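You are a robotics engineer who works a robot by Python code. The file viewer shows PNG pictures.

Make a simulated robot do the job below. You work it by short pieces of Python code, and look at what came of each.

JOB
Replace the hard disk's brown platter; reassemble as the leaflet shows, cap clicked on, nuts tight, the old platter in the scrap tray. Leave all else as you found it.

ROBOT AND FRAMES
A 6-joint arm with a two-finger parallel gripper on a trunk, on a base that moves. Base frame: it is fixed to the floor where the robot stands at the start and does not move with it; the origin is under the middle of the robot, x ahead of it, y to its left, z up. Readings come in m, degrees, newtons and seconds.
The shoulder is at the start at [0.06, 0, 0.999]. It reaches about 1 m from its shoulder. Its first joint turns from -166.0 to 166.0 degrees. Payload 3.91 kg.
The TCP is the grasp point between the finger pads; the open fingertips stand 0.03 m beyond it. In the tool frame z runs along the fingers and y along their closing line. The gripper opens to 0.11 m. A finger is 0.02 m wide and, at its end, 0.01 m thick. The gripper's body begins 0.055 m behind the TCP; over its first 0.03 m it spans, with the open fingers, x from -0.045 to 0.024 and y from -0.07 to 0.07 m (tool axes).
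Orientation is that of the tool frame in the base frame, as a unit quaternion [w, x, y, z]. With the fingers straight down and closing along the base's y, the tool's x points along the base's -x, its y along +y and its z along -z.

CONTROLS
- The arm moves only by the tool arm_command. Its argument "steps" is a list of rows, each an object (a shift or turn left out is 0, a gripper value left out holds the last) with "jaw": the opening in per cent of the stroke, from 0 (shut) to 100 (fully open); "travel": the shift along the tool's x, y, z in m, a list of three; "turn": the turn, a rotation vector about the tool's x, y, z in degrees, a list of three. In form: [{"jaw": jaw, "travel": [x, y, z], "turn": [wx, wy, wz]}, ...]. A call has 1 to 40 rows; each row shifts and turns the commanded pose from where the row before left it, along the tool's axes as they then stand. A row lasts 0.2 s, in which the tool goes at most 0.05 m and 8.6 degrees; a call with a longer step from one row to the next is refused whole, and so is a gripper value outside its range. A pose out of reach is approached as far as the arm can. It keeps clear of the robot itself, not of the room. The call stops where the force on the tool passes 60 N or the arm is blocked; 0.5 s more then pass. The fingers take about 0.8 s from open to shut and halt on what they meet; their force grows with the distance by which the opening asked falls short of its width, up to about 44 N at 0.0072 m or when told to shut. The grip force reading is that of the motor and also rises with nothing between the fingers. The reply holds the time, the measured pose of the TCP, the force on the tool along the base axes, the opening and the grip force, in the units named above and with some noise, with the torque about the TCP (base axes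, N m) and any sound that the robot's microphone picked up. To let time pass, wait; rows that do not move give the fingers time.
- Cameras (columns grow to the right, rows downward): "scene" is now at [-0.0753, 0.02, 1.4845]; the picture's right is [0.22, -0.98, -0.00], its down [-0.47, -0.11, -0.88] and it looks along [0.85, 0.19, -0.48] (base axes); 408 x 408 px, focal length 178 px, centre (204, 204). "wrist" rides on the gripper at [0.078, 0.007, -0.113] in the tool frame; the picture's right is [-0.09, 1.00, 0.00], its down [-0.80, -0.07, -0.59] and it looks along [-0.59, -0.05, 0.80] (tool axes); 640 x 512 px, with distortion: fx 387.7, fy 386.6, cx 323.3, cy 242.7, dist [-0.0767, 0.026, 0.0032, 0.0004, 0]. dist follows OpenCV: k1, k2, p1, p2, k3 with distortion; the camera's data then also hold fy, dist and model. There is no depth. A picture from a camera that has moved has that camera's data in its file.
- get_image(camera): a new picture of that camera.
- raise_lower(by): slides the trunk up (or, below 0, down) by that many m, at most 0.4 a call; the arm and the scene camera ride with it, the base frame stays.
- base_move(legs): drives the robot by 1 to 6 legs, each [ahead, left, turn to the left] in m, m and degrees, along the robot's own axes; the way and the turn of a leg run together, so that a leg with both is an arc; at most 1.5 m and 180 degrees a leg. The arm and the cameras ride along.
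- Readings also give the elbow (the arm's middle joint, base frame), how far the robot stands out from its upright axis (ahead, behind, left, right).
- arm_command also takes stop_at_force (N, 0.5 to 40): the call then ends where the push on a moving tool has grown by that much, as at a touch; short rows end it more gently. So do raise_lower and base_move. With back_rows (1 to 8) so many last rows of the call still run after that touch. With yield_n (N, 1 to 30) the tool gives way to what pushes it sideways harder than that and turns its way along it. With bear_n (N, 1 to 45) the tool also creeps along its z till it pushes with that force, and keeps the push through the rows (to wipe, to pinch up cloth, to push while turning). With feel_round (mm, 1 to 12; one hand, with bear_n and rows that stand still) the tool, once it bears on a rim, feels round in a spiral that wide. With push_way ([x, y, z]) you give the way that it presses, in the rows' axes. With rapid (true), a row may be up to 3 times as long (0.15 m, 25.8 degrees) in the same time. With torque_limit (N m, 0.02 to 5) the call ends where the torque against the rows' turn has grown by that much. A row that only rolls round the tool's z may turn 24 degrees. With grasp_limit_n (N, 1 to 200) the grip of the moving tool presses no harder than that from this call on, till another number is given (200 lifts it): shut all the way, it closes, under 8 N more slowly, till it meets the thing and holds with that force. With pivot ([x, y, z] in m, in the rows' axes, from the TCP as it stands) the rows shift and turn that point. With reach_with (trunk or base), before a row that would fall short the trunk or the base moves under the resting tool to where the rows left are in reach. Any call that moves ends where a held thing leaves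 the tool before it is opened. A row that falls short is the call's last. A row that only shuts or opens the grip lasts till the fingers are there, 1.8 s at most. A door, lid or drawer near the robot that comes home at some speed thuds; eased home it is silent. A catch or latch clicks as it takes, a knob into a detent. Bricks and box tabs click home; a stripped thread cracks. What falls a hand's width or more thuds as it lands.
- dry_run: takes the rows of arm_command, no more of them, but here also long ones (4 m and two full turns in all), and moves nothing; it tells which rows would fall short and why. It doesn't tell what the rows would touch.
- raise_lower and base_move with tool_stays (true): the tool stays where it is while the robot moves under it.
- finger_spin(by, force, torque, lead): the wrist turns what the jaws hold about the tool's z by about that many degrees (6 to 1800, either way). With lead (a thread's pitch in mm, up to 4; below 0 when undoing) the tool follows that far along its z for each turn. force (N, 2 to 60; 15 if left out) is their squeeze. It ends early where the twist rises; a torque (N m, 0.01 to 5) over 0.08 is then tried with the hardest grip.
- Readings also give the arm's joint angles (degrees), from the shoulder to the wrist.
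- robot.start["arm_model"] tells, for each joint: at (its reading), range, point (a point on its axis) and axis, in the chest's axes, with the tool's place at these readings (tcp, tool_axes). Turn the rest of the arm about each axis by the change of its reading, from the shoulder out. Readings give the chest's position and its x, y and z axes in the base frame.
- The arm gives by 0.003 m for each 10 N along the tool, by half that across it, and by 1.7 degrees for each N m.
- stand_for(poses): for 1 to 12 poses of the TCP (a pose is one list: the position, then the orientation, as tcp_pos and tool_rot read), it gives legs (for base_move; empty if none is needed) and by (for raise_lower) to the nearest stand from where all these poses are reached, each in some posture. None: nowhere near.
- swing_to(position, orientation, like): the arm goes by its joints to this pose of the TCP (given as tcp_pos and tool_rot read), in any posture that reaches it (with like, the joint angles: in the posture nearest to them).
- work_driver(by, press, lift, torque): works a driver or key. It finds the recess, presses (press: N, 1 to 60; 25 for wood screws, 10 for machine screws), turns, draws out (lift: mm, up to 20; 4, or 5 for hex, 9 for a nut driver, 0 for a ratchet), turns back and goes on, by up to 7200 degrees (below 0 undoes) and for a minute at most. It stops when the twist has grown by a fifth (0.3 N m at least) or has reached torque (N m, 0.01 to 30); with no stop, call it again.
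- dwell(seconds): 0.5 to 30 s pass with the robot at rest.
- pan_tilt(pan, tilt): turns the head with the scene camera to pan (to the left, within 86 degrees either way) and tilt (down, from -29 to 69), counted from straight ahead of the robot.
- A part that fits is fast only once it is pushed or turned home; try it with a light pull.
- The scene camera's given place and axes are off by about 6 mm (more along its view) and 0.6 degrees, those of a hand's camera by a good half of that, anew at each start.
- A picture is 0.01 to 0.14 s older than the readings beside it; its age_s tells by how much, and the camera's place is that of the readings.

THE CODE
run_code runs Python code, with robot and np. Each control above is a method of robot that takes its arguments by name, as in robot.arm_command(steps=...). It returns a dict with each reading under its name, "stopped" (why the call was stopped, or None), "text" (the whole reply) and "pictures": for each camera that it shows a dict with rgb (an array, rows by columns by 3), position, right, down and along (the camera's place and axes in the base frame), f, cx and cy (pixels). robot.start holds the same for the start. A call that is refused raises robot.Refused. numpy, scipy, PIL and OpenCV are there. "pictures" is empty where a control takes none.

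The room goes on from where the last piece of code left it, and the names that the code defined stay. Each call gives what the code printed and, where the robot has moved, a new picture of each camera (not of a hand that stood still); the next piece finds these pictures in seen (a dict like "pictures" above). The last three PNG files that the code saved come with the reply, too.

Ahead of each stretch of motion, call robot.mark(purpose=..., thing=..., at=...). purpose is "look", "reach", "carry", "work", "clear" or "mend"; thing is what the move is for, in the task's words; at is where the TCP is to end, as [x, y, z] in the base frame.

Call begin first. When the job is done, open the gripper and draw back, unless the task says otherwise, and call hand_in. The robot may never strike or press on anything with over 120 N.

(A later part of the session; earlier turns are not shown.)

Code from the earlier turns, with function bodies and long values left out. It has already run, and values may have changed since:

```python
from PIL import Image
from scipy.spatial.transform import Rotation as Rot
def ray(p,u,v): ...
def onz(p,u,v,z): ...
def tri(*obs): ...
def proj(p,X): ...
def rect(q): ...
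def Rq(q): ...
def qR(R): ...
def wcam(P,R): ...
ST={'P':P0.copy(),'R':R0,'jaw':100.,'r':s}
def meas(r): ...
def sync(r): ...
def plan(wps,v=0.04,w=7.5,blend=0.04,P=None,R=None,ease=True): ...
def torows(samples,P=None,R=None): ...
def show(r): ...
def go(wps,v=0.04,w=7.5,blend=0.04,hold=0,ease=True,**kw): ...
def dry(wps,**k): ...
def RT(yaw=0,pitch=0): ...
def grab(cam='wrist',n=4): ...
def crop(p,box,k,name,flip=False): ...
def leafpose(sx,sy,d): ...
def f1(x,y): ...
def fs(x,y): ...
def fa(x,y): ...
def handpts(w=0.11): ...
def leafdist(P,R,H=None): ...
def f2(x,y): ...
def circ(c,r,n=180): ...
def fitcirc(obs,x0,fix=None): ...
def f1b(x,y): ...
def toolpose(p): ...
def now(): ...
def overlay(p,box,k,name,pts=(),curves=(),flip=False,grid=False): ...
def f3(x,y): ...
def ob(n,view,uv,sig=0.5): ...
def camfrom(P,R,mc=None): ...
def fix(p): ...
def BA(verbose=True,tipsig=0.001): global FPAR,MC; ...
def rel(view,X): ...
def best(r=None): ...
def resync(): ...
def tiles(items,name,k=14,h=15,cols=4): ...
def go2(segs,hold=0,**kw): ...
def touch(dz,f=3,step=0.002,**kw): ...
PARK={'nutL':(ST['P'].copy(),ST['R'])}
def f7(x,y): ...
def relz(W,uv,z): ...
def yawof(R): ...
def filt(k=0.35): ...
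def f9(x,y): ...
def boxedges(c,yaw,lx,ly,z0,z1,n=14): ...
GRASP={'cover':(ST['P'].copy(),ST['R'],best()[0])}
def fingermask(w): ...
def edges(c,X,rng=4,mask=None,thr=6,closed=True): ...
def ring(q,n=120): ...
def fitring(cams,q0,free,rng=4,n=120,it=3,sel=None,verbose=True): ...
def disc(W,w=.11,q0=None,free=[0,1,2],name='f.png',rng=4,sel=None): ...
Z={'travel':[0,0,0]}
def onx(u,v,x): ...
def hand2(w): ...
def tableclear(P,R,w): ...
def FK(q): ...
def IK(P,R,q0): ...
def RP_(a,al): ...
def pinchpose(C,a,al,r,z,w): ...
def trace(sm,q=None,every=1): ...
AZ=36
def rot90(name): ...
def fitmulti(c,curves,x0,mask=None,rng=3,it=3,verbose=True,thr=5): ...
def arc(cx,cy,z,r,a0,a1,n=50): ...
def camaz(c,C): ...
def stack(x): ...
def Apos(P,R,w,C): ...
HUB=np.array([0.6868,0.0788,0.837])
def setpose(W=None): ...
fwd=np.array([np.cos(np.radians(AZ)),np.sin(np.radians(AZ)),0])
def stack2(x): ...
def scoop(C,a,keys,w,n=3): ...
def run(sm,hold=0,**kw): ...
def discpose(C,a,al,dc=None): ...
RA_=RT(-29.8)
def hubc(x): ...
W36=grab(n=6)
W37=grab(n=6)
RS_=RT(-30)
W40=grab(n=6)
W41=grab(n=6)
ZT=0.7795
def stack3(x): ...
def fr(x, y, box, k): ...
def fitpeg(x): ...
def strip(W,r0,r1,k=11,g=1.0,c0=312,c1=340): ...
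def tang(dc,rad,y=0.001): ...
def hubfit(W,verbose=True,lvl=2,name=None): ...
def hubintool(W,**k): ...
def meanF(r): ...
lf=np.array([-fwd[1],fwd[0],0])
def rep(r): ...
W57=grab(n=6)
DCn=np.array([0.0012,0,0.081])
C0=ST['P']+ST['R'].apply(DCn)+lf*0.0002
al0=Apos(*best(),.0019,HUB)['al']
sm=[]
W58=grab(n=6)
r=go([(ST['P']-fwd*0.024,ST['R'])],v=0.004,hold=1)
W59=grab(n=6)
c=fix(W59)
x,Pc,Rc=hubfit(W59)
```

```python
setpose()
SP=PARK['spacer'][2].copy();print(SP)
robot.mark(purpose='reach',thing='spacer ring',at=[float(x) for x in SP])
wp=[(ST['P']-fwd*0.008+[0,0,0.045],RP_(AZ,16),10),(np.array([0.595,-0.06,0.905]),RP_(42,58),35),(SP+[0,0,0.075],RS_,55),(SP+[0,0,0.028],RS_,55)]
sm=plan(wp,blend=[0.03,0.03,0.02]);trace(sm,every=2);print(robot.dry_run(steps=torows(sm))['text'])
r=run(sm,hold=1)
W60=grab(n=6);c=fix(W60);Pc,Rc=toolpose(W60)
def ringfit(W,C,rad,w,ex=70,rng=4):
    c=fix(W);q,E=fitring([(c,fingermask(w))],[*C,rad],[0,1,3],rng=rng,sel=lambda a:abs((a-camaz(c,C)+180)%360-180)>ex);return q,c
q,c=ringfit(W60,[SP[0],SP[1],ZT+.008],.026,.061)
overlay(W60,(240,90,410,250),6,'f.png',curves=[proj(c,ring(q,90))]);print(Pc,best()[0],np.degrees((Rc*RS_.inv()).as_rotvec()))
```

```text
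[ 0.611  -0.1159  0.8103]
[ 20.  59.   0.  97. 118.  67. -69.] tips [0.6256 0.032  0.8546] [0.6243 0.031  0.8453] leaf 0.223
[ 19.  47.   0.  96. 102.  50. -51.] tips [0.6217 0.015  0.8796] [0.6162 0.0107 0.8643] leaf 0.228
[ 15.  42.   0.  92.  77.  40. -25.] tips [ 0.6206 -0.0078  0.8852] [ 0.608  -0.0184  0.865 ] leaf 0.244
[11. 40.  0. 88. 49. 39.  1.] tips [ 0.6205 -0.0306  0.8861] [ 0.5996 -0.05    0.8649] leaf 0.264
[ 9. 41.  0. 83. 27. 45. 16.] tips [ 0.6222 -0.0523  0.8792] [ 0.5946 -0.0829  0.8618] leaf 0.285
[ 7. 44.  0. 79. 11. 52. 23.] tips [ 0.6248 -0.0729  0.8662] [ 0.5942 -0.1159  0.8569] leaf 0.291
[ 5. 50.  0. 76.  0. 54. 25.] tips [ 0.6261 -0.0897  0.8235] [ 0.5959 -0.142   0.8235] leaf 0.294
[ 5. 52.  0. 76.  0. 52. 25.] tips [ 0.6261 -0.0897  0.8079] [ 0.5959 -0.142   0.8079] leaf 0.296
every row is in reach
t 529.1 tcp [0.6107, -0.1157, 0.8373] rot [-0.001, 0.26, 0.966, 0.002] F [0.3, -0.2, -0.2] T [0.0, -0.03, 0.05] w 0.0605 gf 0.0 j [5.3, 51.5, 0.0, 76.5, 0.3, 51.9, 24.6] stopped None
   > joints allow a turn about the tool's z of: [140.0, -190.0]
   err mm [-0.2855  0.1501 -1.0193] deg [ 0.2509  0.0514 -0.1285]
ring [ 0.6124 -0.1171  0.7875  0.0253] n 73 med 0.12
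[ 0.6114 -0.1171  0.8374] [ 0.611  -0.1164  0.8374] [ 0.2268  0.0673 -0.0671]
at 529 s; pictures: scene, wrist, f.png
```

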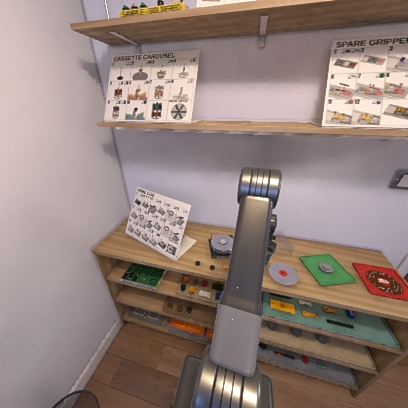

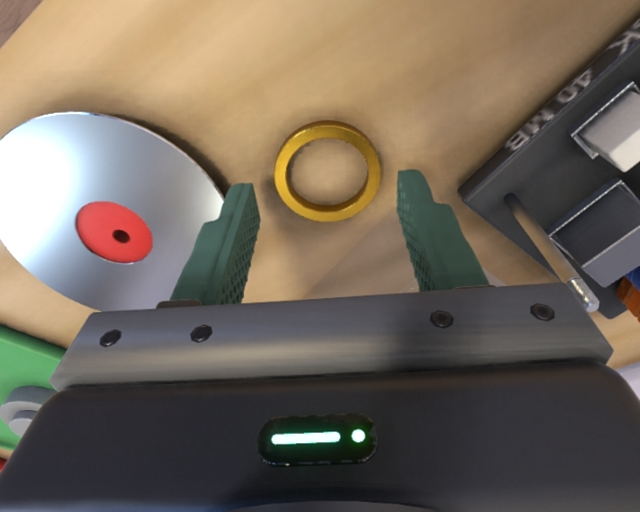

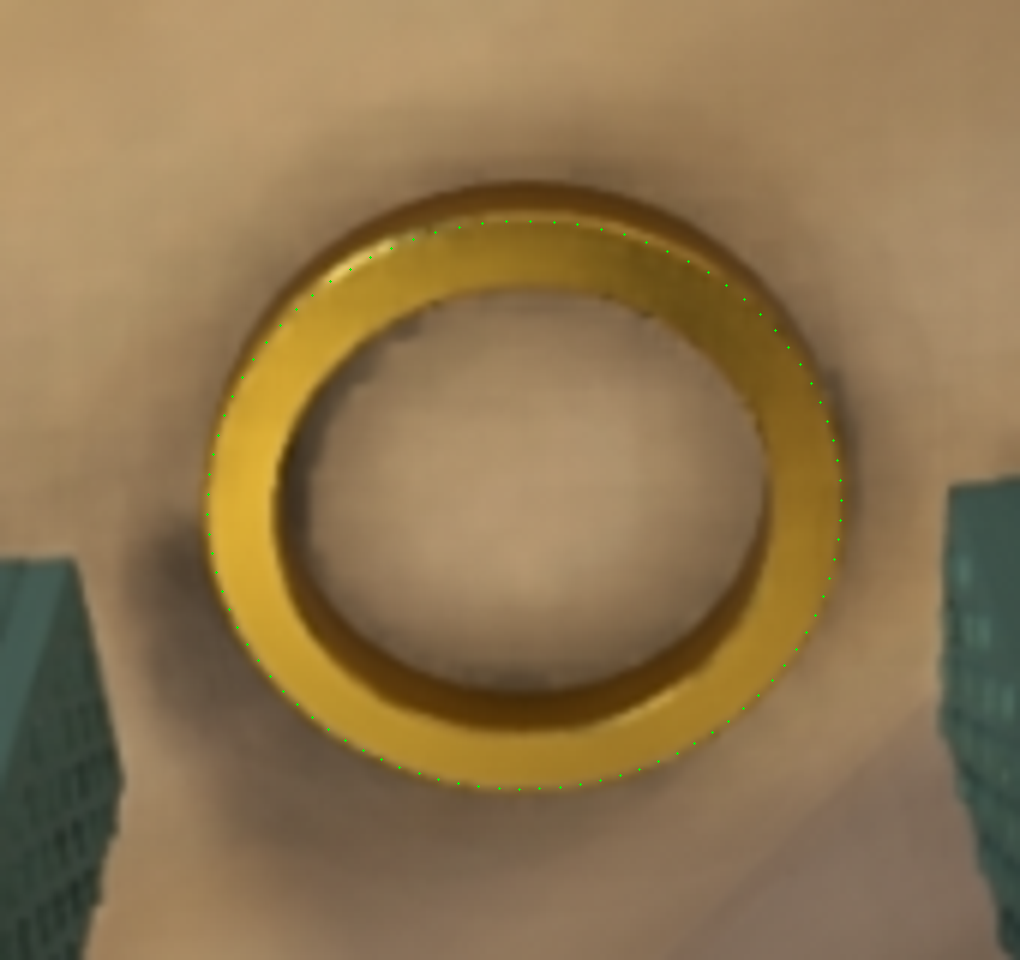

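```python
zb=best()[0][2];d=np.array([q[0],q[1],0])-Pc
r=go([(ST['P']+[d[0]*.6,d[1]*.6,0.8113-zb],RS_)],v=0.012)
robot.mark(purpose='carry',thing='spacer ring',at=[float(HUB[0]),float(HUB[1]),0.859])
r=robot.arm_command(steps=[{'jaw':0},Z],grasp_limit_n=25);ST['jaw']=0.;show(r);ST['r']=r
zg=best()[0][2];print('grip z',zg)
hp=np.array([HUB[0],HUB[1],0]);p0=ST['P'].copy()
r=go([(p0+[0,0,0.11],RS_),(hp+[0,0,0.92],RS_),(hp+[0,0,0.874],RS_)],blend=[0.035,0.02],v=0.032,hold=1)
W61=grab(n=8);c=fix(W61);Pc,Rc=toolpose(W61)
def heldring(W,rad,zt,w,x0=(0,0),ex=70,rng=3):
    tc=camfrom(np.zeros(3),Rot.identity());tc['rgb']=W['rgb']
    q,E=fitring([(tc,fingermask(w))],[x0[0],x0[1],zt,rad],[0,1],rng=rng,sel=lambda a:abs((a+180)%360-180)>ex);return q,tc
def platterfit(W,z,w):
    c=fix(W);Pc,Rc=toolpose(W)
    q,E=fitring([(c,fingermask(w))],[HUB[0],HUB[1],z,0.065],[0,1,2],rng=5,sel=lambda a:abs((a-camaz(c,HUB)+180)%360-180)>45);return q,Pc,Rc
for W,zt in((W41,0.0231),(W61,zg-ZT-.008)):
    qh,tcw=heldring(W,.0257,zt,.045);qp,Pc,Rc=platterfit(W,0.827,.051)
    print('held - platter',(Pc+Rc.apply(qh[:3])-qp[:3])*1e3)
a=overlay(W41,(240,100,410,270),4,None);b=overlay(W61,(240,100,410,270),4,None);Image.fromarray(np.hstack([a,b])).save('f.png')
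```

```text
t 530.2 tcp [0.6118, -0.1146, 0.8128] rot [-0.001, 0.26, 0.966, 0.002] F [-0.2, 0.4, 0.9] T [-0.04, -0.02, 0.02] w 0.0605 gf 0.1 j [5.2, 54.1, 0.0, 76.7, 0.3, 49.2, 24.7] stopped None
   > joints allow a turn about the tool's z of: [140.0, -190.0]
   err mm [0.1675 1.2275 0.5541] deg [ 0.2509  0.0514 -0.1285]
t 531.4 tcp [0.6109, -0.116, 0.8117] rot [-0.001, 0.26, 0.966, 0.003] F [0.8, -0.6, 0.8] T [-0.03, 0.03, 0.0] w 0.0509 gf 25.6 j [5.4, 54.1, 0.0, 76.8, 0.5, 49.1, 24.4] stopped None
   > mean force: [0.27, 0.16, 0.14]
   > joints allow a turn about the tool's z of: [140.0, -190.0]
grip z 0.8120009618613087
t 534.9 tcp [0.6875, 0.0795, 0.8761] rot [-0.001, 0.26, 0.966, 0.003] F [0.7, -0.3, -0.3] T [0.01, 0.02, -0.02] w 0.0509 gf 26.1 j [-12.9, 55.4, 0.0, 60.6, 0.4, 63.9, 42.8] stopped None
   > joints allow a turn about the tool's z of: [130.0, -210.0]
   err mm [0.7 0.7 2.1] deg [ 0.3616  0.0217 -0.1285]
ring [-0.0005  0.0001  0.0231  0.0257] n 39 med 0.12
ring [0.6859 0.0782 0.8267 0.065 ] n 64 med 0.2
held - platter [-0.7576  0.7338 23.1446]
ring [-0.0012 -0.0001  0.0245  0.0257] n 40 med 0.09
ring [0.686  0.0767 0.8256 0.065 ] n 64 med 0.12
held - platter [ 2.0555 -0.1591 24.5336]
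at 535 s; pictures: scene, wrist, f.png
```

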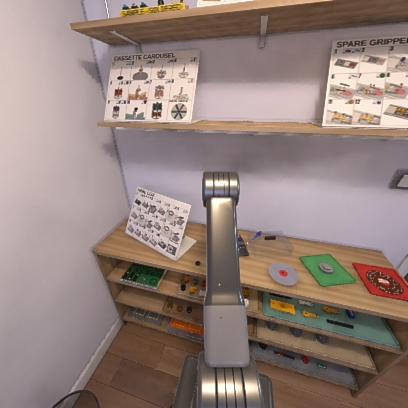

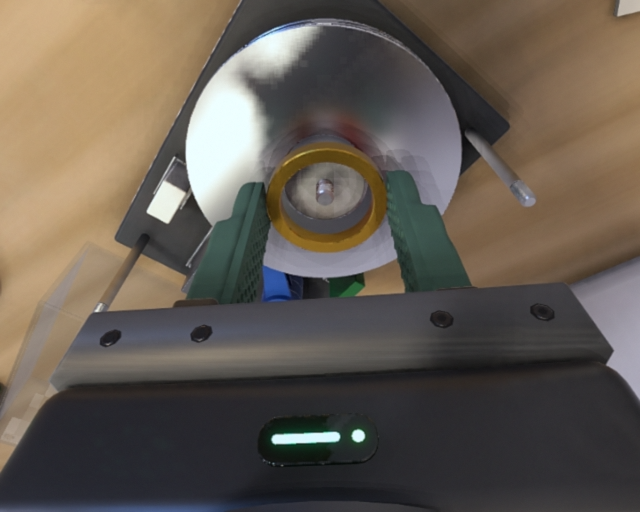

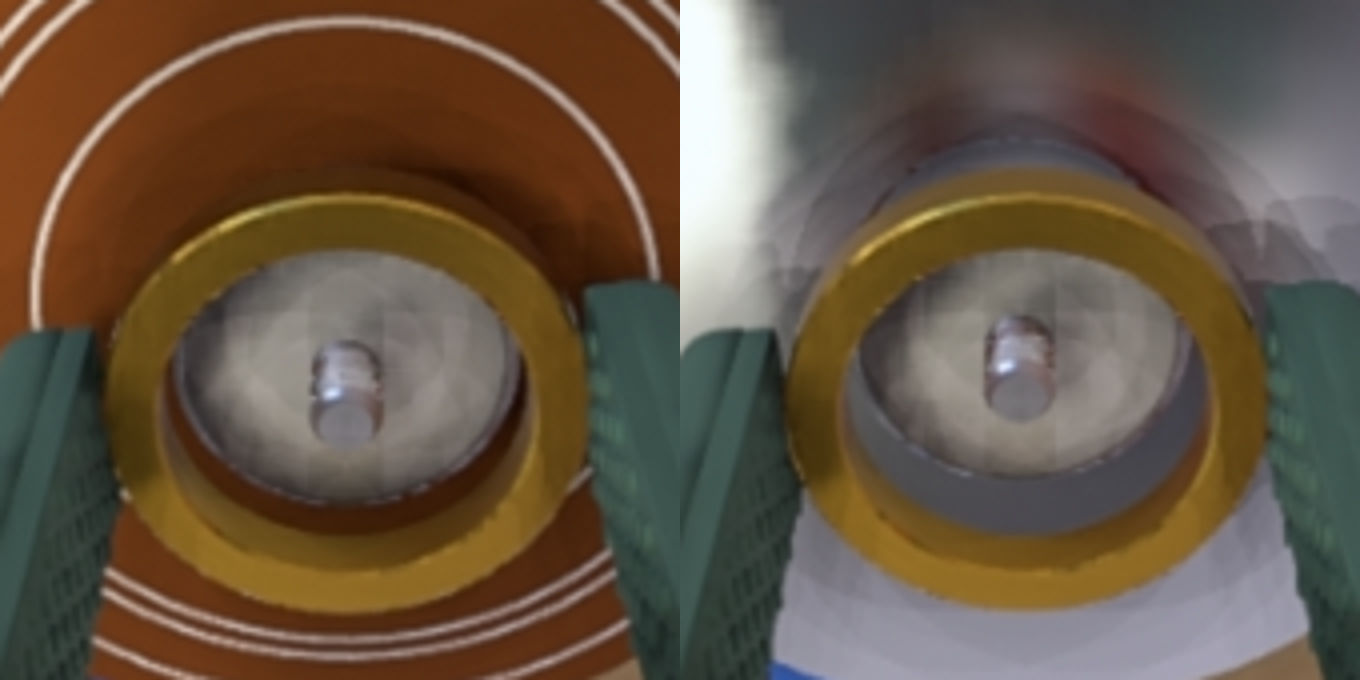

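```python
out=[]
for W,zt,uv in((W41,0.0231,(240+343/4-.5,100+424/4-.5)),(W61,0.0243,(240+341/4-.5,100+400/4-.5))):
    qh,tcw=heldring(W,.0257,zt,.045);qp,Pc,Rc=platterfit(W,0.827,.051)
    X=onz(fix(W),*uv,qp[2]+0.0223);out.append(Pc+Rc.apply(qh[:3])-X);print('held - stud',out[-1]*1e3)
e=out[1]-0.5*out[0];e[2]=0;print(e)
r=go([(ST['P']-e-[0,0,0.004],RS_)],v=0.003,ease=False)
r=go([(ST['P']-[0,0,0.0135],RS_)],v=0.0015,ease=False,stop_at_force=4)
print(best()[0])
W62=grab(n=6);qp,Pc,Rc=platterfit(W62,0.827,.051);print('spacer bottom above platter',Pc[2]-0.0243-0.008-qp[2])
a=overlay(W40,(240,120,410,280),4,None);b=overlay(W62,(240,120,410,280),4,None);Image.fromarray(np.hstack([a,b])).save('f.png')
```

```text
ring [-0.0005  0.0001  0.0231  0.0257] n 39 med 0.12
ring [0.6859 0.0782 0.8267 0.065 ] n 64 med 0.2
held - stud [-0.1425  0.7296  0.8446]
ring [-0.001  -0.0001  0.0243  0.0257] n 40 med 0.1
ring [0.686  0.0767 0.8256 0.065 ] n 64 med 0.12
held - stud [ 1.4146 -0.2636  2.4351]
[ 0.0015 -0.0006  0.    ]
t 535.6 tcp [0.6868, 0.079, 0.87] rot [-0.001, 0.26, 0.966, 0.003] F [-0.1, -0.5, -0.7] T [0.03, 0.0, 0.03] w 0.0509 gf 26.6 j [-13.0, 55.6, 0.0, 60.9, 0.4, 63.3, 42.9] stopped None
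   > joints allow a turn about the tool's z of: [130.0, -210.0]
   err mm [ 1.4858 -0.4284  0.    ] deg [ 0.3616  0.0217 -0.1285]
t 537.6 tcp [0.6861, 0.0801, 0.8583] rot [-0.001, 0.26, 0.966, 0.003] F [0.2, 0.2, 4.3] T [-0.06, 0.07, 0.02] w 0.0509 gf 26.3 j [-13.1, 56.5, 0.0, 61.4, 0.4, 62.0, 43.0] stopped None
   > joints allow a turn about the tool's z of: [130.0, -210.0]
   err mm [0.7858 0.6716 1.8   ] deg [ 0.3616  0.0217 -0.1285]
[0.686  0.08   0.8579]
ring [0.6871 0.079  0.8242 0.065 ] n 45 med 0.13
spacer bottom above platter 0.0009873488264013908
at 538 s; pictures: scene, wrist, f.png
```

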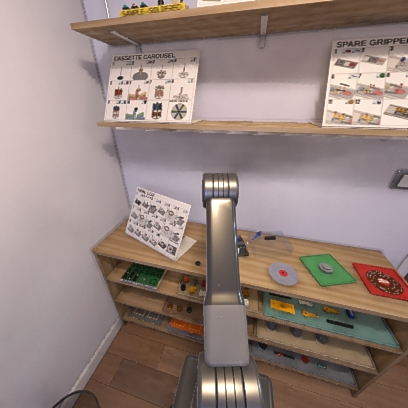

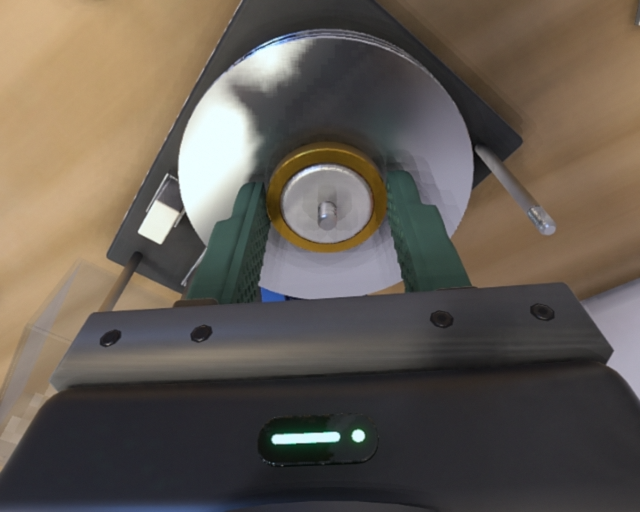

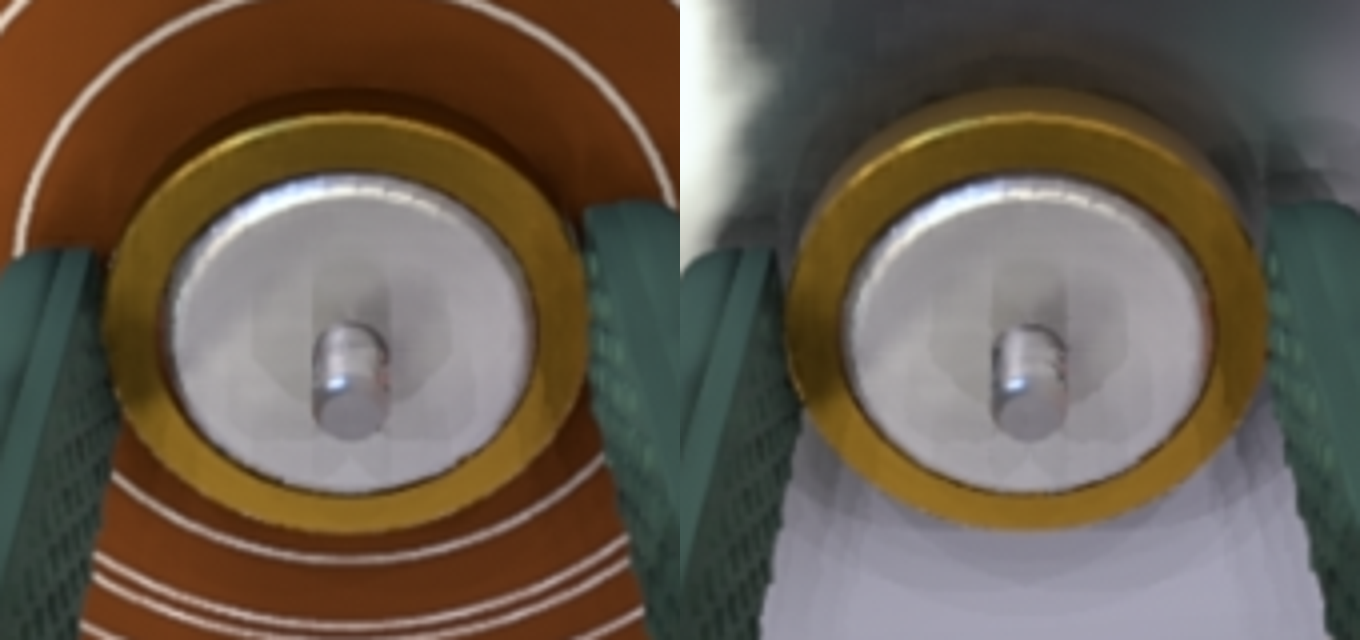

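```python
robot.mark(purpose='clear',thing='spacer ring',at=[float(HUB[0]),float(HUB[1]),0.90])
r=robot.arm_command(steps=[{'jaw':54,'travel':[0,0,-0.0012]}]);ST['jaw']=54.;ST['r']=r
setpose()
AP=PARK['arm'][2].copy();print(AP)
robot.mark(purpose='reach',thing='top head arm',at=[float(x) for x in AP])
r=go([(ST['P']+[0,0,0.062],RA_,54),(AP+[0,0,0.05],RA_,30),(AP+[0,0,0.02],RA_,30)],blend=[0.025,0.02],v=0.035,hold=1)
W63=grab(n=6);c=fix(W63);Pc,Rc=toolpose(W63)
def armhub(W,C,z,w,tool=False):
    c=fix(W)
    if tool: c=camfrom(np.zeros(3),Rot.identity());c['rgb']=W['rgb']
    azc=camaz(c,C)
    f=lambda x:[arc(x[0],x[1],z,x[2],azc+45,azc+140,30),arc(x[0],x[1],z,x[2],azc-140,azc-45,30),arc(x[0],x[1],z,x[2],azc-25,azc+25,15)]
    return fitmulti(c,f,[C[0],C[1],.013],fingermask(w-.004),rng=3,thr=3),c,f
zt=AP[2]-0.0232
x,c,f=armhub(W63,AP,zt,.033)
overlay(W63,(270,0,390,240),5,'f.png',curves=[proj(c,X) for X in f(x)]);print(Pc,best()[0],np.degrees((Rc*RA_.inv()).as_rotvec()))
```

```text
[ 0.7821 -0.1137  0.8723]
t 541.4 tcp [0.7818, -0.1137, 0.8921] rot [0.001, 0.256, 0.967, 0.003] F [-0.1, 0.6, -0.2] T [-0.03, -0.02, 0.0] w 0.0327 gf 0.1 j [3.9, 67.3, 0.0, 32.5, 0.2, 79.7, 25.7] stopped None
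   > joints allow a turn about the tool's z of: [140.0, -190.0]
   err mm [-0.325   0.0475 -0.1785] deg [ 0.3027 -0.1991  0.1438]
fit [ 0.7806 -0.1137  0.013 ] sd [0.05 0.05 0.03] n [30, 30, 15] med 0.06
[ 0.7812 -0.114   0.8924] [ 0.7815 -0.1139  0.8923] [ 0.1286 -0.3876  0.2763]
at 541 s; pictures: scene, wrist, f.png
```

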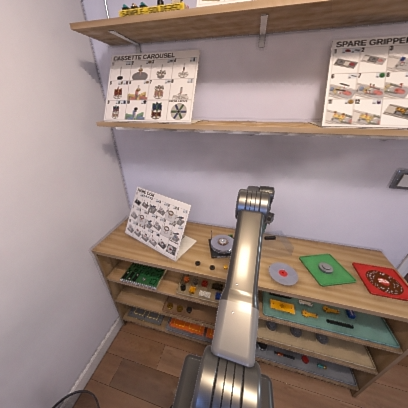

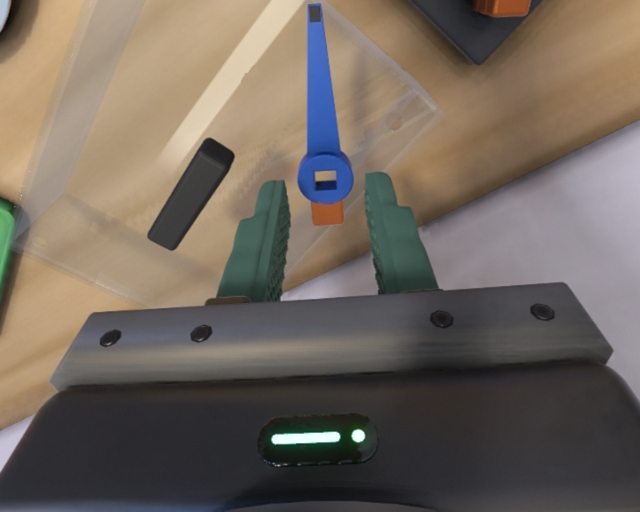

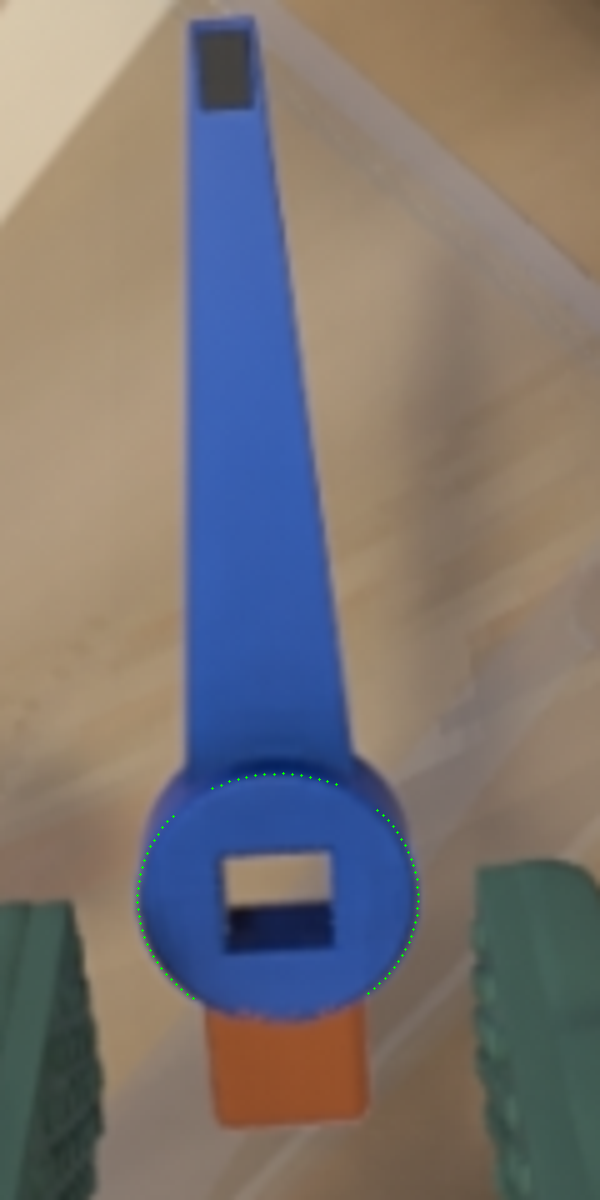

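```python
d=np.array([x[0],x[1],0])-Pc;zb=best()[0][2]
r=go([(ST['P']+[d[0],d[1],0.8730-zb],RA_)],v=0.01)
robot.mark(purpose='carry',thing='top head arm',at=[0.748,0.001,0.859])
r=robot.arm_command(steps=[{'jaw':0},Z],grasp_limit_n=30);ST['jaw']=0.;show(r);ST['r']=r
print(GRASP['arm'][2],best()[0])
G=GRASP['arm'][2];p0=ST['P'].copy()
r=go([(p0+[0,0,0.03],RA_),(np.array([G[0],G[1],0.903]),RA_),(np.array([G[0],G[1],0.8805]),RA_)],blend=[0.015,0.012],v=0.025,hold=1)
W64=grab(n=8)
a=overlay(W37,(270,0,390,260),4.5,None);b=overlay(W64,(270,0,390,260),4.5,None);Image.fromarray(np.hstack([a,b])).save('f.png')
print(best()[0],np.degrees((best()[1]*GRASP['arm'][3].inv()).as_rotvec()))
```

```text
t 542.2 tcp [0.7805, -0.113, 0.8741] rot [0.001, 0.256, 0.967, 0.003] F [-0.1, 0.0, -0.7] T [-0.03, 0.0, -0.01] w 0.0327 gf 0.1 j [3.9, 68.5, 0.0, 33.4, 0.2, 77.8, 25.7] stopped None
   > joints allow a turn about the tool's z of: [140.0, -190.0]
   err mm [-1.0121  0.4607  1.0921] deg [ 0.3027 -0.1991  0.1438]
t 543.7 tcp [0.7827, -0.113, 0.8745] rot [0.0, 0.256, 0.967, 0.002] F [-0.6, 0.4, 0.2] T [0.01, -0.01, 0.02] w 0.0246 gf 26.5 j [3.9, 68.7, 0.0, 32.8, 0.2, 78.3, 25.7] stopped None
   > mean force: [0.05, -0.1, 0.0]
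   > joints allow a turn about the tool's z of: [140.0, -190.0]
[0.7486 0.0012 0.8592] [ 0.782  -0.1138  0.8746]
t 545.7 tcp [0.7486, 0.0015, 0.8818] rot [0.0, 0.256, 0.967, 0.002] F [0.3, 0.5, 0.4] T [0.01, 0.01, -0.03] w 0.0246 gf 26.3 j [-5.5, 61.8, 0.0, 46.0, 0.2, 71.9, 35.0] stopped None
   > joints allow a turn about the tool's z of: [130.0, -200.0]
   err mm [0.026 0.293 1.3  ] deg [ 0.2214 -0.0589  0.1438]
[0.7487 0.0012 0.8816] [ 0.154  -0.3898  0.5563]
at 546 s; pictures: scene, wrist, f.png
```

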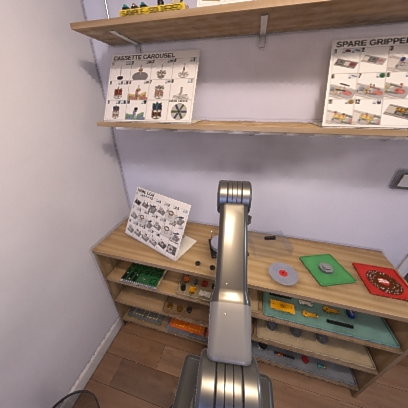

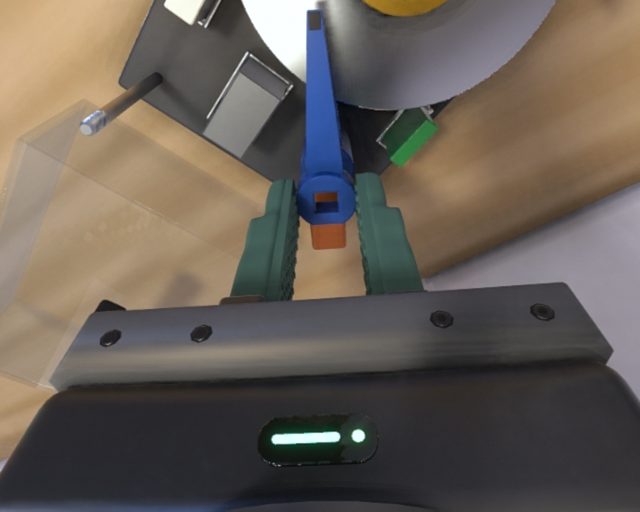

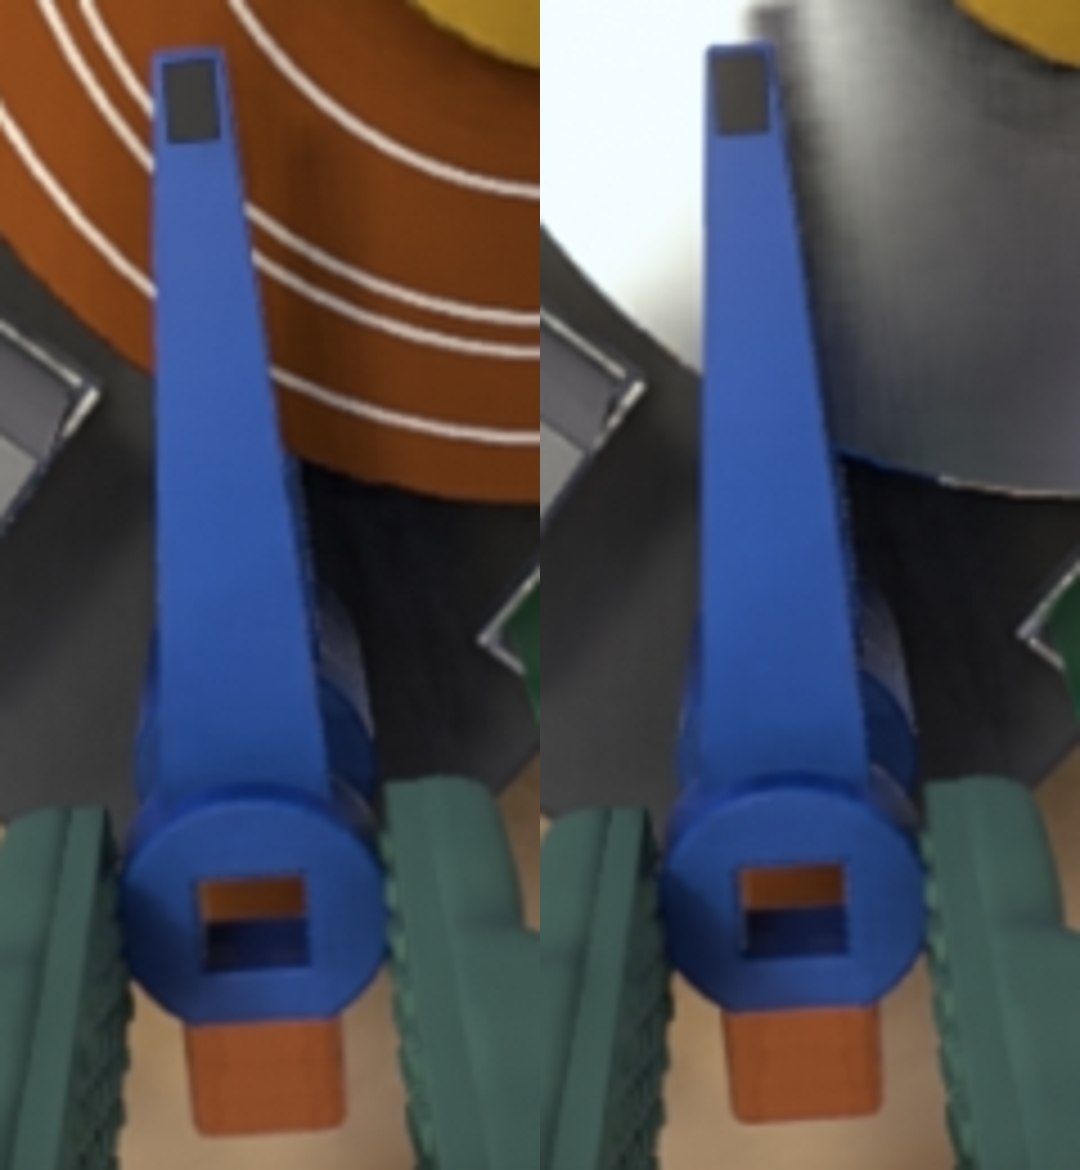

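```python
r=go([(ST['P']-[0,0,0.007],RA_)],v=0.004,ease=False)
r=go([(ST['P']-[0,0,0.0145],RA_)],v=0.0015,ease=False,stop_at_force=4)
print(best()[0])
W65=grab(n=6)
a=overlay(W36,(270,110,390,260),6,None);b=overlay(W65,(270,110,390,260),6,None);Image.fromarray(np.hstack([a,b])).save('f.png')
```

```text
t 546.3 tcp [0.7481, 0.0014, 0.8745] rot [0.0, 0.256, 0.967, 0.002] F [0.0, -0.2, -0.2] T [0.01, -0.03, 0.03] w 0.0246 gf 25.8 j [-5.5, 62.3, 0.0, 46.3, 0.2, 71.2, 35.0] stopped None
   > joints allow a turn about the tool's z of: [130.0, -200.0]
   err mm [-0.474  0.193  1.   ] deg [ 0.2214 -0.0589  0.1438]
t 548.0 tcp [0.7484, 0.0017, 0.8688] rot [0.0, 0.256, 0.967, 0.002] F [0.4, 0.7, -0.8] T [0.01, 0.01, -0.01] w 0.0246 gf 26.2 j [-5.5, 62.6, 0.0, 46.5, 0.2, 70.6, 35.0] stopped stopped in row 6: the force on the tool changed by as much as was asked; the commanded pose now lies on the row's line, as far along as the tool got
   > joints allow a turn about the tool's z of: [130.0, -200.0]
   > stopped in row 6: the force on the tool changed by as much as was asked; the commanded pose now lies on the row's line, as far along as the tool got
   err mm [-0.174  0.493  9.8  ] deg [ 0.2214 -0.0589  0.1438]
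[0.748  0.0014 0.8685]
at 548 s; pictures: scene, wrist, f.png
```

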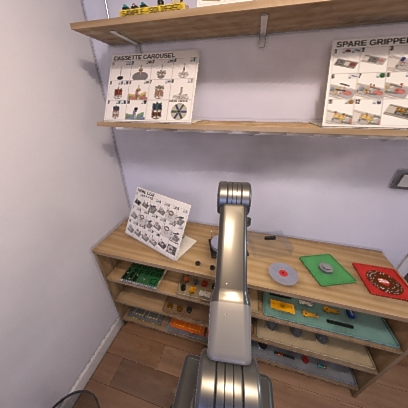

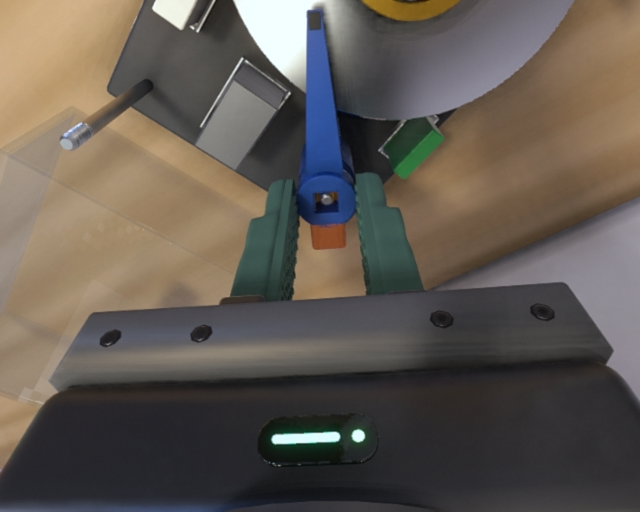

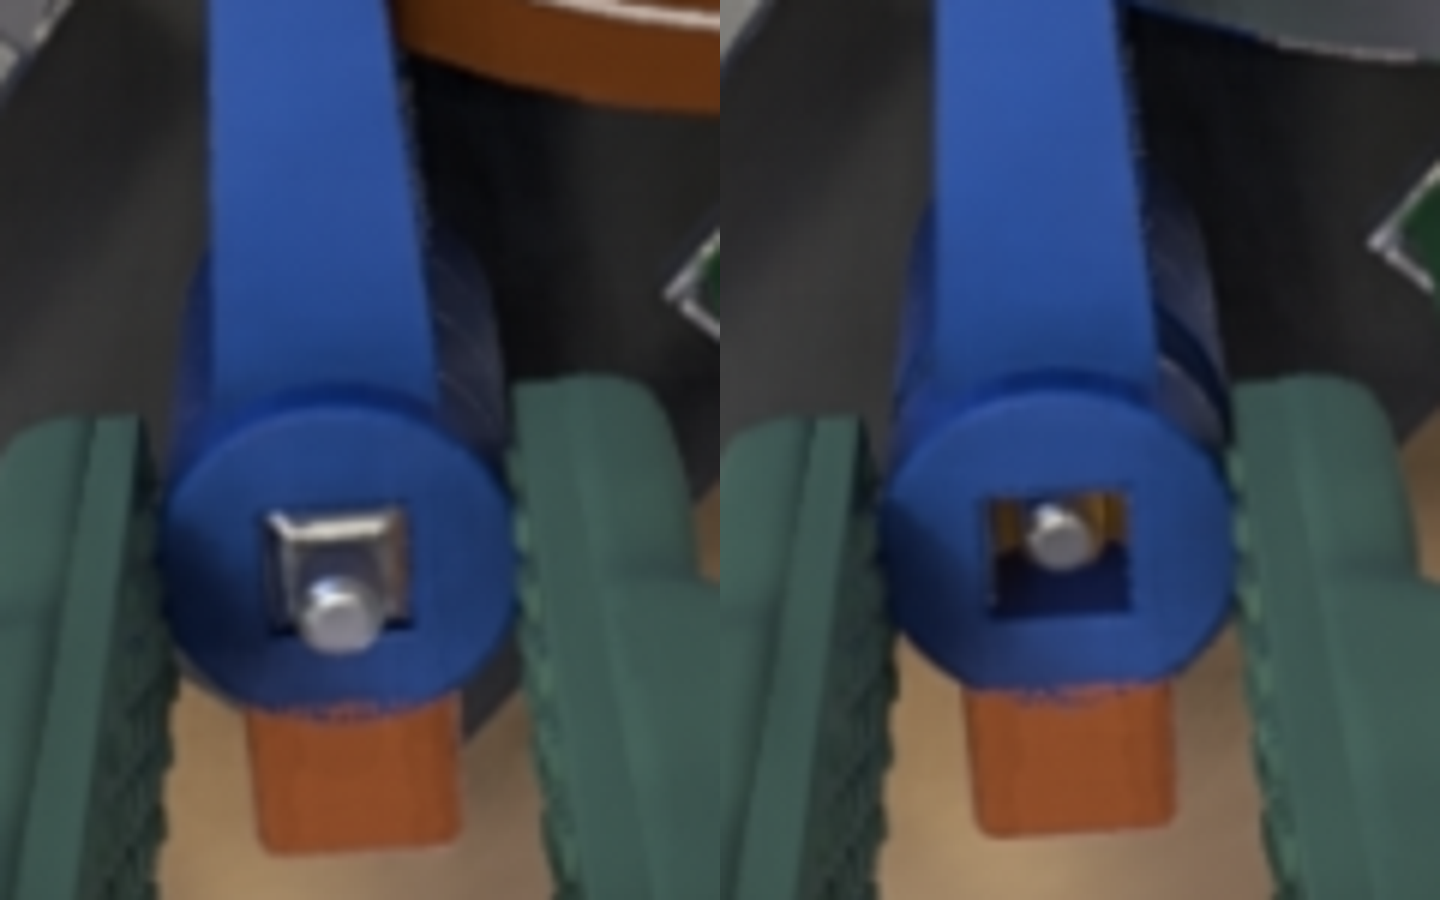

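```python
import inspect
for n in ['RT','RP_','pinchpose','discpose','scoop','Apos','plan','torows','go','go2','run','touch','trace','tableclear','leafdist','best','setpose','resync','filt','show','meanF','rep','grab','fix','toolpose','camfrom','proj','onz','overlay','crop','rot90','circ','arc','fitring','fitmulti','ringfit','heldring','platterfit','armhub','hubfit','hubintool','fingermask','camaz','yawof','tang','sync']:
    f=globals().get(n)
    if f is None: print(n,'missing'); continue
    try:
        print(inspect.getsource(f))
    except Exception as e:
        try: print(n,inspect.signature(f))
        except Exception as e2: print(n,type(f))
print(ST['P'],ST['R'].as_quat(),ST['jaw'])
print(PARK);print(GRASP)
print(Z)
```

```text
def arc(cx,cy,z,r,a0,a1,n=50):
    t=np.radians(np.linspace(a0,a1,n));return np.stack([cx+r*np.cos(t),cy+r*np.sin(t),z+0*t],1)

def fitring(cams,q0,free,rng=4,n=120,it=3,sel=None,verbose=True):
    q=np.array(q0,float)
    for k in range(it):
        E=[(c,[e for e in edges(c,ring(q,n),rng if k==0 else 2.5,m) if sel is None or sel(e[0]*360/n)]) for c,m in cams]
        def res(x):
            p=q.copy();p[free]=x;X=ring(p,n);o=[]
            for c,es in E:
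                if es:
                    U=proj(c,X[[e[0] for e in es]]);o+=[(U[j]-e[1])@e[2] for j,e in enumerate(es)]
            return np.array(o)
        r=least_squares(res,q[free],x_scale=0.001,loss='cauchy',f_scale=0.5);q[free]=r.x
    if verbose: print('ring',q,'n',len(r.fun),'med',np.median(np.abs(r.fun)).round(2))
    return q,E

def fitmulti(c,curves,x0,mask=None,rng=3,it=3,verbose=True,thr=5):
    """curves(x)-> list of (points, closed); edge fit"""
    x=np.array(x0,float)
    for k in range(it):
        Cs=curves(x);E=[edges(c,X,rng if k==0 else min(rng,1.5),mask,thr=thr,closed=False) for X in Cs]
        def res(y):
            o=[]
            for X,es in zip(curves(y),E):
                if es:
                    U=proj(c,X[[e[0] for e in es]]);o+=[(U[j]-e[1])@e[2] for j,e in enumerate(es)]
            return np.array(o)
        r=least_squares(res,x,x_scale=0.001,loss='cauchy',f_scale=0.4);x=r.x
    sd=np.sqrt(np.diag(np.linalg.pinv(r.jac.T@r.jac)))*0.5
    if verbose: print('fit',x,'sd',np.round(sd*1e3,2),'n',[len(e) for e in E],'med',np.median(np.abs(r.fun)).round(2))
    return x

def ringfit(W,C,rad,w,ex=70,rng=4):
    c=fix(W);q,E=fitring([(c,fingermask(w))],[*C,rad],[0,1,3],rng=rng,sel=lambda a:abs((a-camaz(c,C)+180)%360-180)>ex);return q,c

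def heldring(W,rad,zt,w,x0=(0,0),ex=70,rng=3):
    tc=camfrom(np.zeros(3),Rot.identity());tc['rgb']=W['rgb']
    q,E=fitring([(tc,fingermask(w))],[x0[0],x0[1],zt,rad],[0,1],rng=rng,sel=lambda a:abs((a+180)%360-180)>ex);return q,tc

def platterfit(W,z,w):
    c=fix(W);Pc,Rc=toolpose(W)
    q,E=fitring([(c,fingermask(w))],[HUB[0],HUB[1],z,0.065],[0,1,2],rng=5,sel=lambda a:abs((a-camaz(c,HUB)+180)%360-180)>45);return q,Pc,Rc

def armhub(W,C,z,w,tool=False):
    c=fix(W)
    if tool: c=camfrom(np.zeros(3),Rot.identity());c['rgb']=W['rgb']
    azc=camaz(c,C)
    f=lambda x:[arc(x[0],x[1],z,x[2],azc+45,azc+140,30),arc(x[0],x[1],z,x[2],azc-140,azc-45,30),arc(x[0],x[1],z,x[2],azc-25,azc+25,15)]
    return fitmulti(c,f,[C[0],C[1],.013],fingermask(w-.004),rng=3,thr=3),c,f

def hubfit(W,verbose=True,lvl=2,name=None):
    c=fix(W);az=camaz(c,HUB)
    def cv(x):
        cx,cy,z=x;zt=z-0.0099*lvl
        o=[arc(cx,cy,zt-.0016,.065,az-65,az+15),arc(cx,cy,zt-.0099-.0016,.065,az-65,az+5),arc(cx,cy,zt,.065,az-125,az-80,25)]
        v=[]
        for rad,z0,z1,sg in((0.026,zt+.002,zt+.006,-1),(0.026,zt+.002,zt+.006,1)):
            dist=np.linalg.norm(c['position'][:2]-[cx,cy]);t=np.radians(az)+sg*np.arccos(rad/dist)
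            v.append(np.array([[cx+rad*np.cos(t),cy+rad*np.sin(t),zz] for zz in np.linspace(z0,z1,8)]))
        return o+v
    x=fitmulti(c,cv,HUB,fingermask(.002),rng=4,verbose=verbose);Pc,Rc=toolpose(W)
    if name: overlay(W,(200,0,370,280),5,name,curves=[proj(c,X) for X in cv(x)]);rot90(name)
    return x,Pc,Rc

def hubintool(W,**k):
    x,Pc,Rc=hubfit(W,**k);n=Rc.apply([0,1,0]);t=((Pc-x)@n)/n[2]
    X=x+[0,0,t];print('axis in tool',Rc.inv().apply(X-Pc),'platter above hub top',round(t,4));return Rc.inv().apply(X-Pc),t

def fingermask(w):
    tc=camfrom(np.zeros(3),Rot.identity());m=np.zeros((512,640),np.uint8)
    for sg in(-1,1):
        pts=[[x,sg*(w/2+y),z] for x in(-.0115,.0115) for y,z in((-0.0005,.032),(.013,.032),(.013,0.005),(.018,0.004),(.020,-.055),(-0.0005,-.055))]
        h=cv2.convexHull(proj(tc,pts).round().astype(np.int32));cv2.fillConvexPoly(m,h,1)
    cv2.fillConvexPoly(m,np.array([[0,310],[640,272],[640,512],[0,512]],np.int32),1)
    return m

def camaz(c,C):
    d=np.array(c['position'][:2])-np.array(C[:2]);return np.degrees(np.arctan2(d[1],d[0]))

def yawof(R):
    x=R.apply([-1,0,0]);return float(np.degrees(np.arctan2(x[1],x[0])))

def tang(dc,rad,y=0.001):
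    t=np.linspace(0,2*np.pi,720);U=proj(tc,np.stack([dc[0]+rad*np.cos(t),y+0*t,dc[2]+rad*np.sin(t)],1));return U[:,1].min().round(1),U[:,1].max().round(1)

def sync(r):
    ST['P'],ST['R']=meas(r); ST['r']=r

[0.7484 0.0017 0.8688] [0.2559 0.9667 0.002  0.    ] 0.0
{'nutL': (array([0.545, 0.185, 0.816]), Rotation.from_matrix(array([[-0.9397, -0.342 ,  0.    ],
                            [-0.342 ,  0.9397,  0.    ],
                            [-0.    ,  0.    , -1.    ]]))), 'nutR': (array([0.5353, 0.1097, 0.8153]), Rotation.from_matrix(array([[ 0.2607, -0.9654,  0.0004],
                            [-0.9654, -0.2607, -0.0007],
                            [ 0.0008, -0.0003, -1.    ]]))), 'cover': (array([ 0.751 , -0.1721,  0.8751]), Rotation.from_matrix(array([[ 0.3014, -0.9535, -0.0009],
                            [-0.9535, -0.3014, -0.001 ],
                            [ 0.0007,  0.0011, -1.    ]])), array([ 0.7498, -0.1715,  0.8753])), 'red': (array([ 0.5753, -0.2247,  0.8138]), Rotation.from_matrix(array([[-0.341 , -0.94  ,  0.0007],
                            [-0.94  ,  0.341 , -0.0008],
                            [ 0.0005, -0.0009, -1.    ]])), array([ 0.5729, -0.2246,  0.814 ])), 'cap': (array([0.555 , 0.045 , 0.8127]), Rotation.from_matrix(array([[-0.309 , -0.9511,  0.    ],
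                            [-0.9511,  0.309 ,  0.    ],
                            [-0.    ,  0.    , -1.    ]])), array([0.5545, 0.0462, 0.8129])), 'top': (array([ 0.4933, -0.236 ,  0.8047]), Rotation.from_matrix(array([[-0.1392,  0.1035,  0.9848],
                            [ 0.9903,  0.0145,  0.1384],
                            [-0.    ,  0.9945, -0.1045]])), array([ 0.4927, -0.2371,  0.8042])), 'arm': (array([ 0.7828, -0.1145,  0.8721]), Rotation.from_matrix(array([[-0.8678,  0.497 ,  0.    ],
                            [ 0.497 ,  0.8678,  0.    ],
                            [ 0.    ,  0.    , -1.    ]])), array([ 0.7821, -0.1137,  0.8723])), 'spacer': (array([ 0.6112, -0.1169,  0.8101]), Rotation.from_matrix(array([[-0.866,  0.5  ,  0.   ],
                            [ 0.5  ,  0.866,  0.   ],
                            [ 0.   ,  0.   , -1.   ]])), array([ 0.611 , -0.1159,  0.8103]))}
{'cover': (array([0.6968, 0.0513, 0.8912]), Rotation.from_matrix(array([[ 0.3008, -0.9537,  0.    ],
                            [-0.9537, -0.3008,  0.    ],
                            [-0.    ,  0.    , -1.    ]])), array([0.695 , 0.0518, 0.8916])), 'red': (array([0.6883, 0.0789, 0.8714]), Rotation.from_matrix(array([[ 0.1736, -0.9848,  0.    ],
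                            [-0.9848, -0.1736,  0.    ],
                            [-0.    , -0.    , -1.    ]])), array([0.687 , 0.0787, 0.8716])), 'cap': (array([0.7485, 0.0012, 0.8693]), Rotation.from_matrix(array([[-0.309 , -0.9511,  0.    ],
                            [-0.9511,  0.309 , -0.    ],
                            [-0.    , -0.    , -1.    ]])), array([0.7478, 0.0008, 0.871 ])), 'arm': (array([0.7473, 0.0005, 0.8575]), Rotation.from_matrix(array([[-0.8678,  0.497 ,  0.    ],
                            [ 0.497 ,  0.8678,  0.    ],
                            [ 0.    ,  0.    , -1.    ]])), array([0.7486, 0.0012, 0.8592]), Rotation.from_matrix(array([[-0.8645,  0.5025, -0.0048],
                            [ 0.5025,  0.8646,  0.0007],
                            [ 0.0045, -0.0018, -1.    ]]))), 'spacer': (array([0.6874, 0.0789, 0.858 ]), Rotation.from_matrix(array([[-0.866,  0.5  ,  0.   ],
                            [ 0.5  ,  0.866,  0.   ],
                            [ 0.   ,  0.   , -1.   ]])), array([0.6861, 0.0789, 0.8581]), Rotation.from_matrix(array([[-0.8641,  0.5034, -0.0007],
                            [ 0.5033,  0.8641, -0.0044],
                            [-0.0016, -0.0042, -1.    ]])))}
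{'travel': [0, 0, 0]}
at 548 s; pictures: none, as the robot has not moved
```

```python
W66=grab(n=6)
print(toolpose(W66)[0],yawof(toolpose(W66)[1]));print(toolpose(W36)[0],yawof(toolpose(W36)[1]))
Image.fromarray(np.hstack([W36['rgb'],W66['rgb']])).save('a.png')
A=overlay(W36,(230,90,430,290),4,None);B=overlay(W66,(230,90,430,290),4,None)
Image.fromarray(np.hstack([A,B])).save('b.png')
S=grab('scene');crop(S,(130,110,300,260),6,'c.png')
```

```text
[0.7476 0.0012 0.8682] -29.465596349879654
[0.7489 0.0017 0.8592] -30.206937362317667
at 548 s; pictures: a.png, b.png, c.png
```

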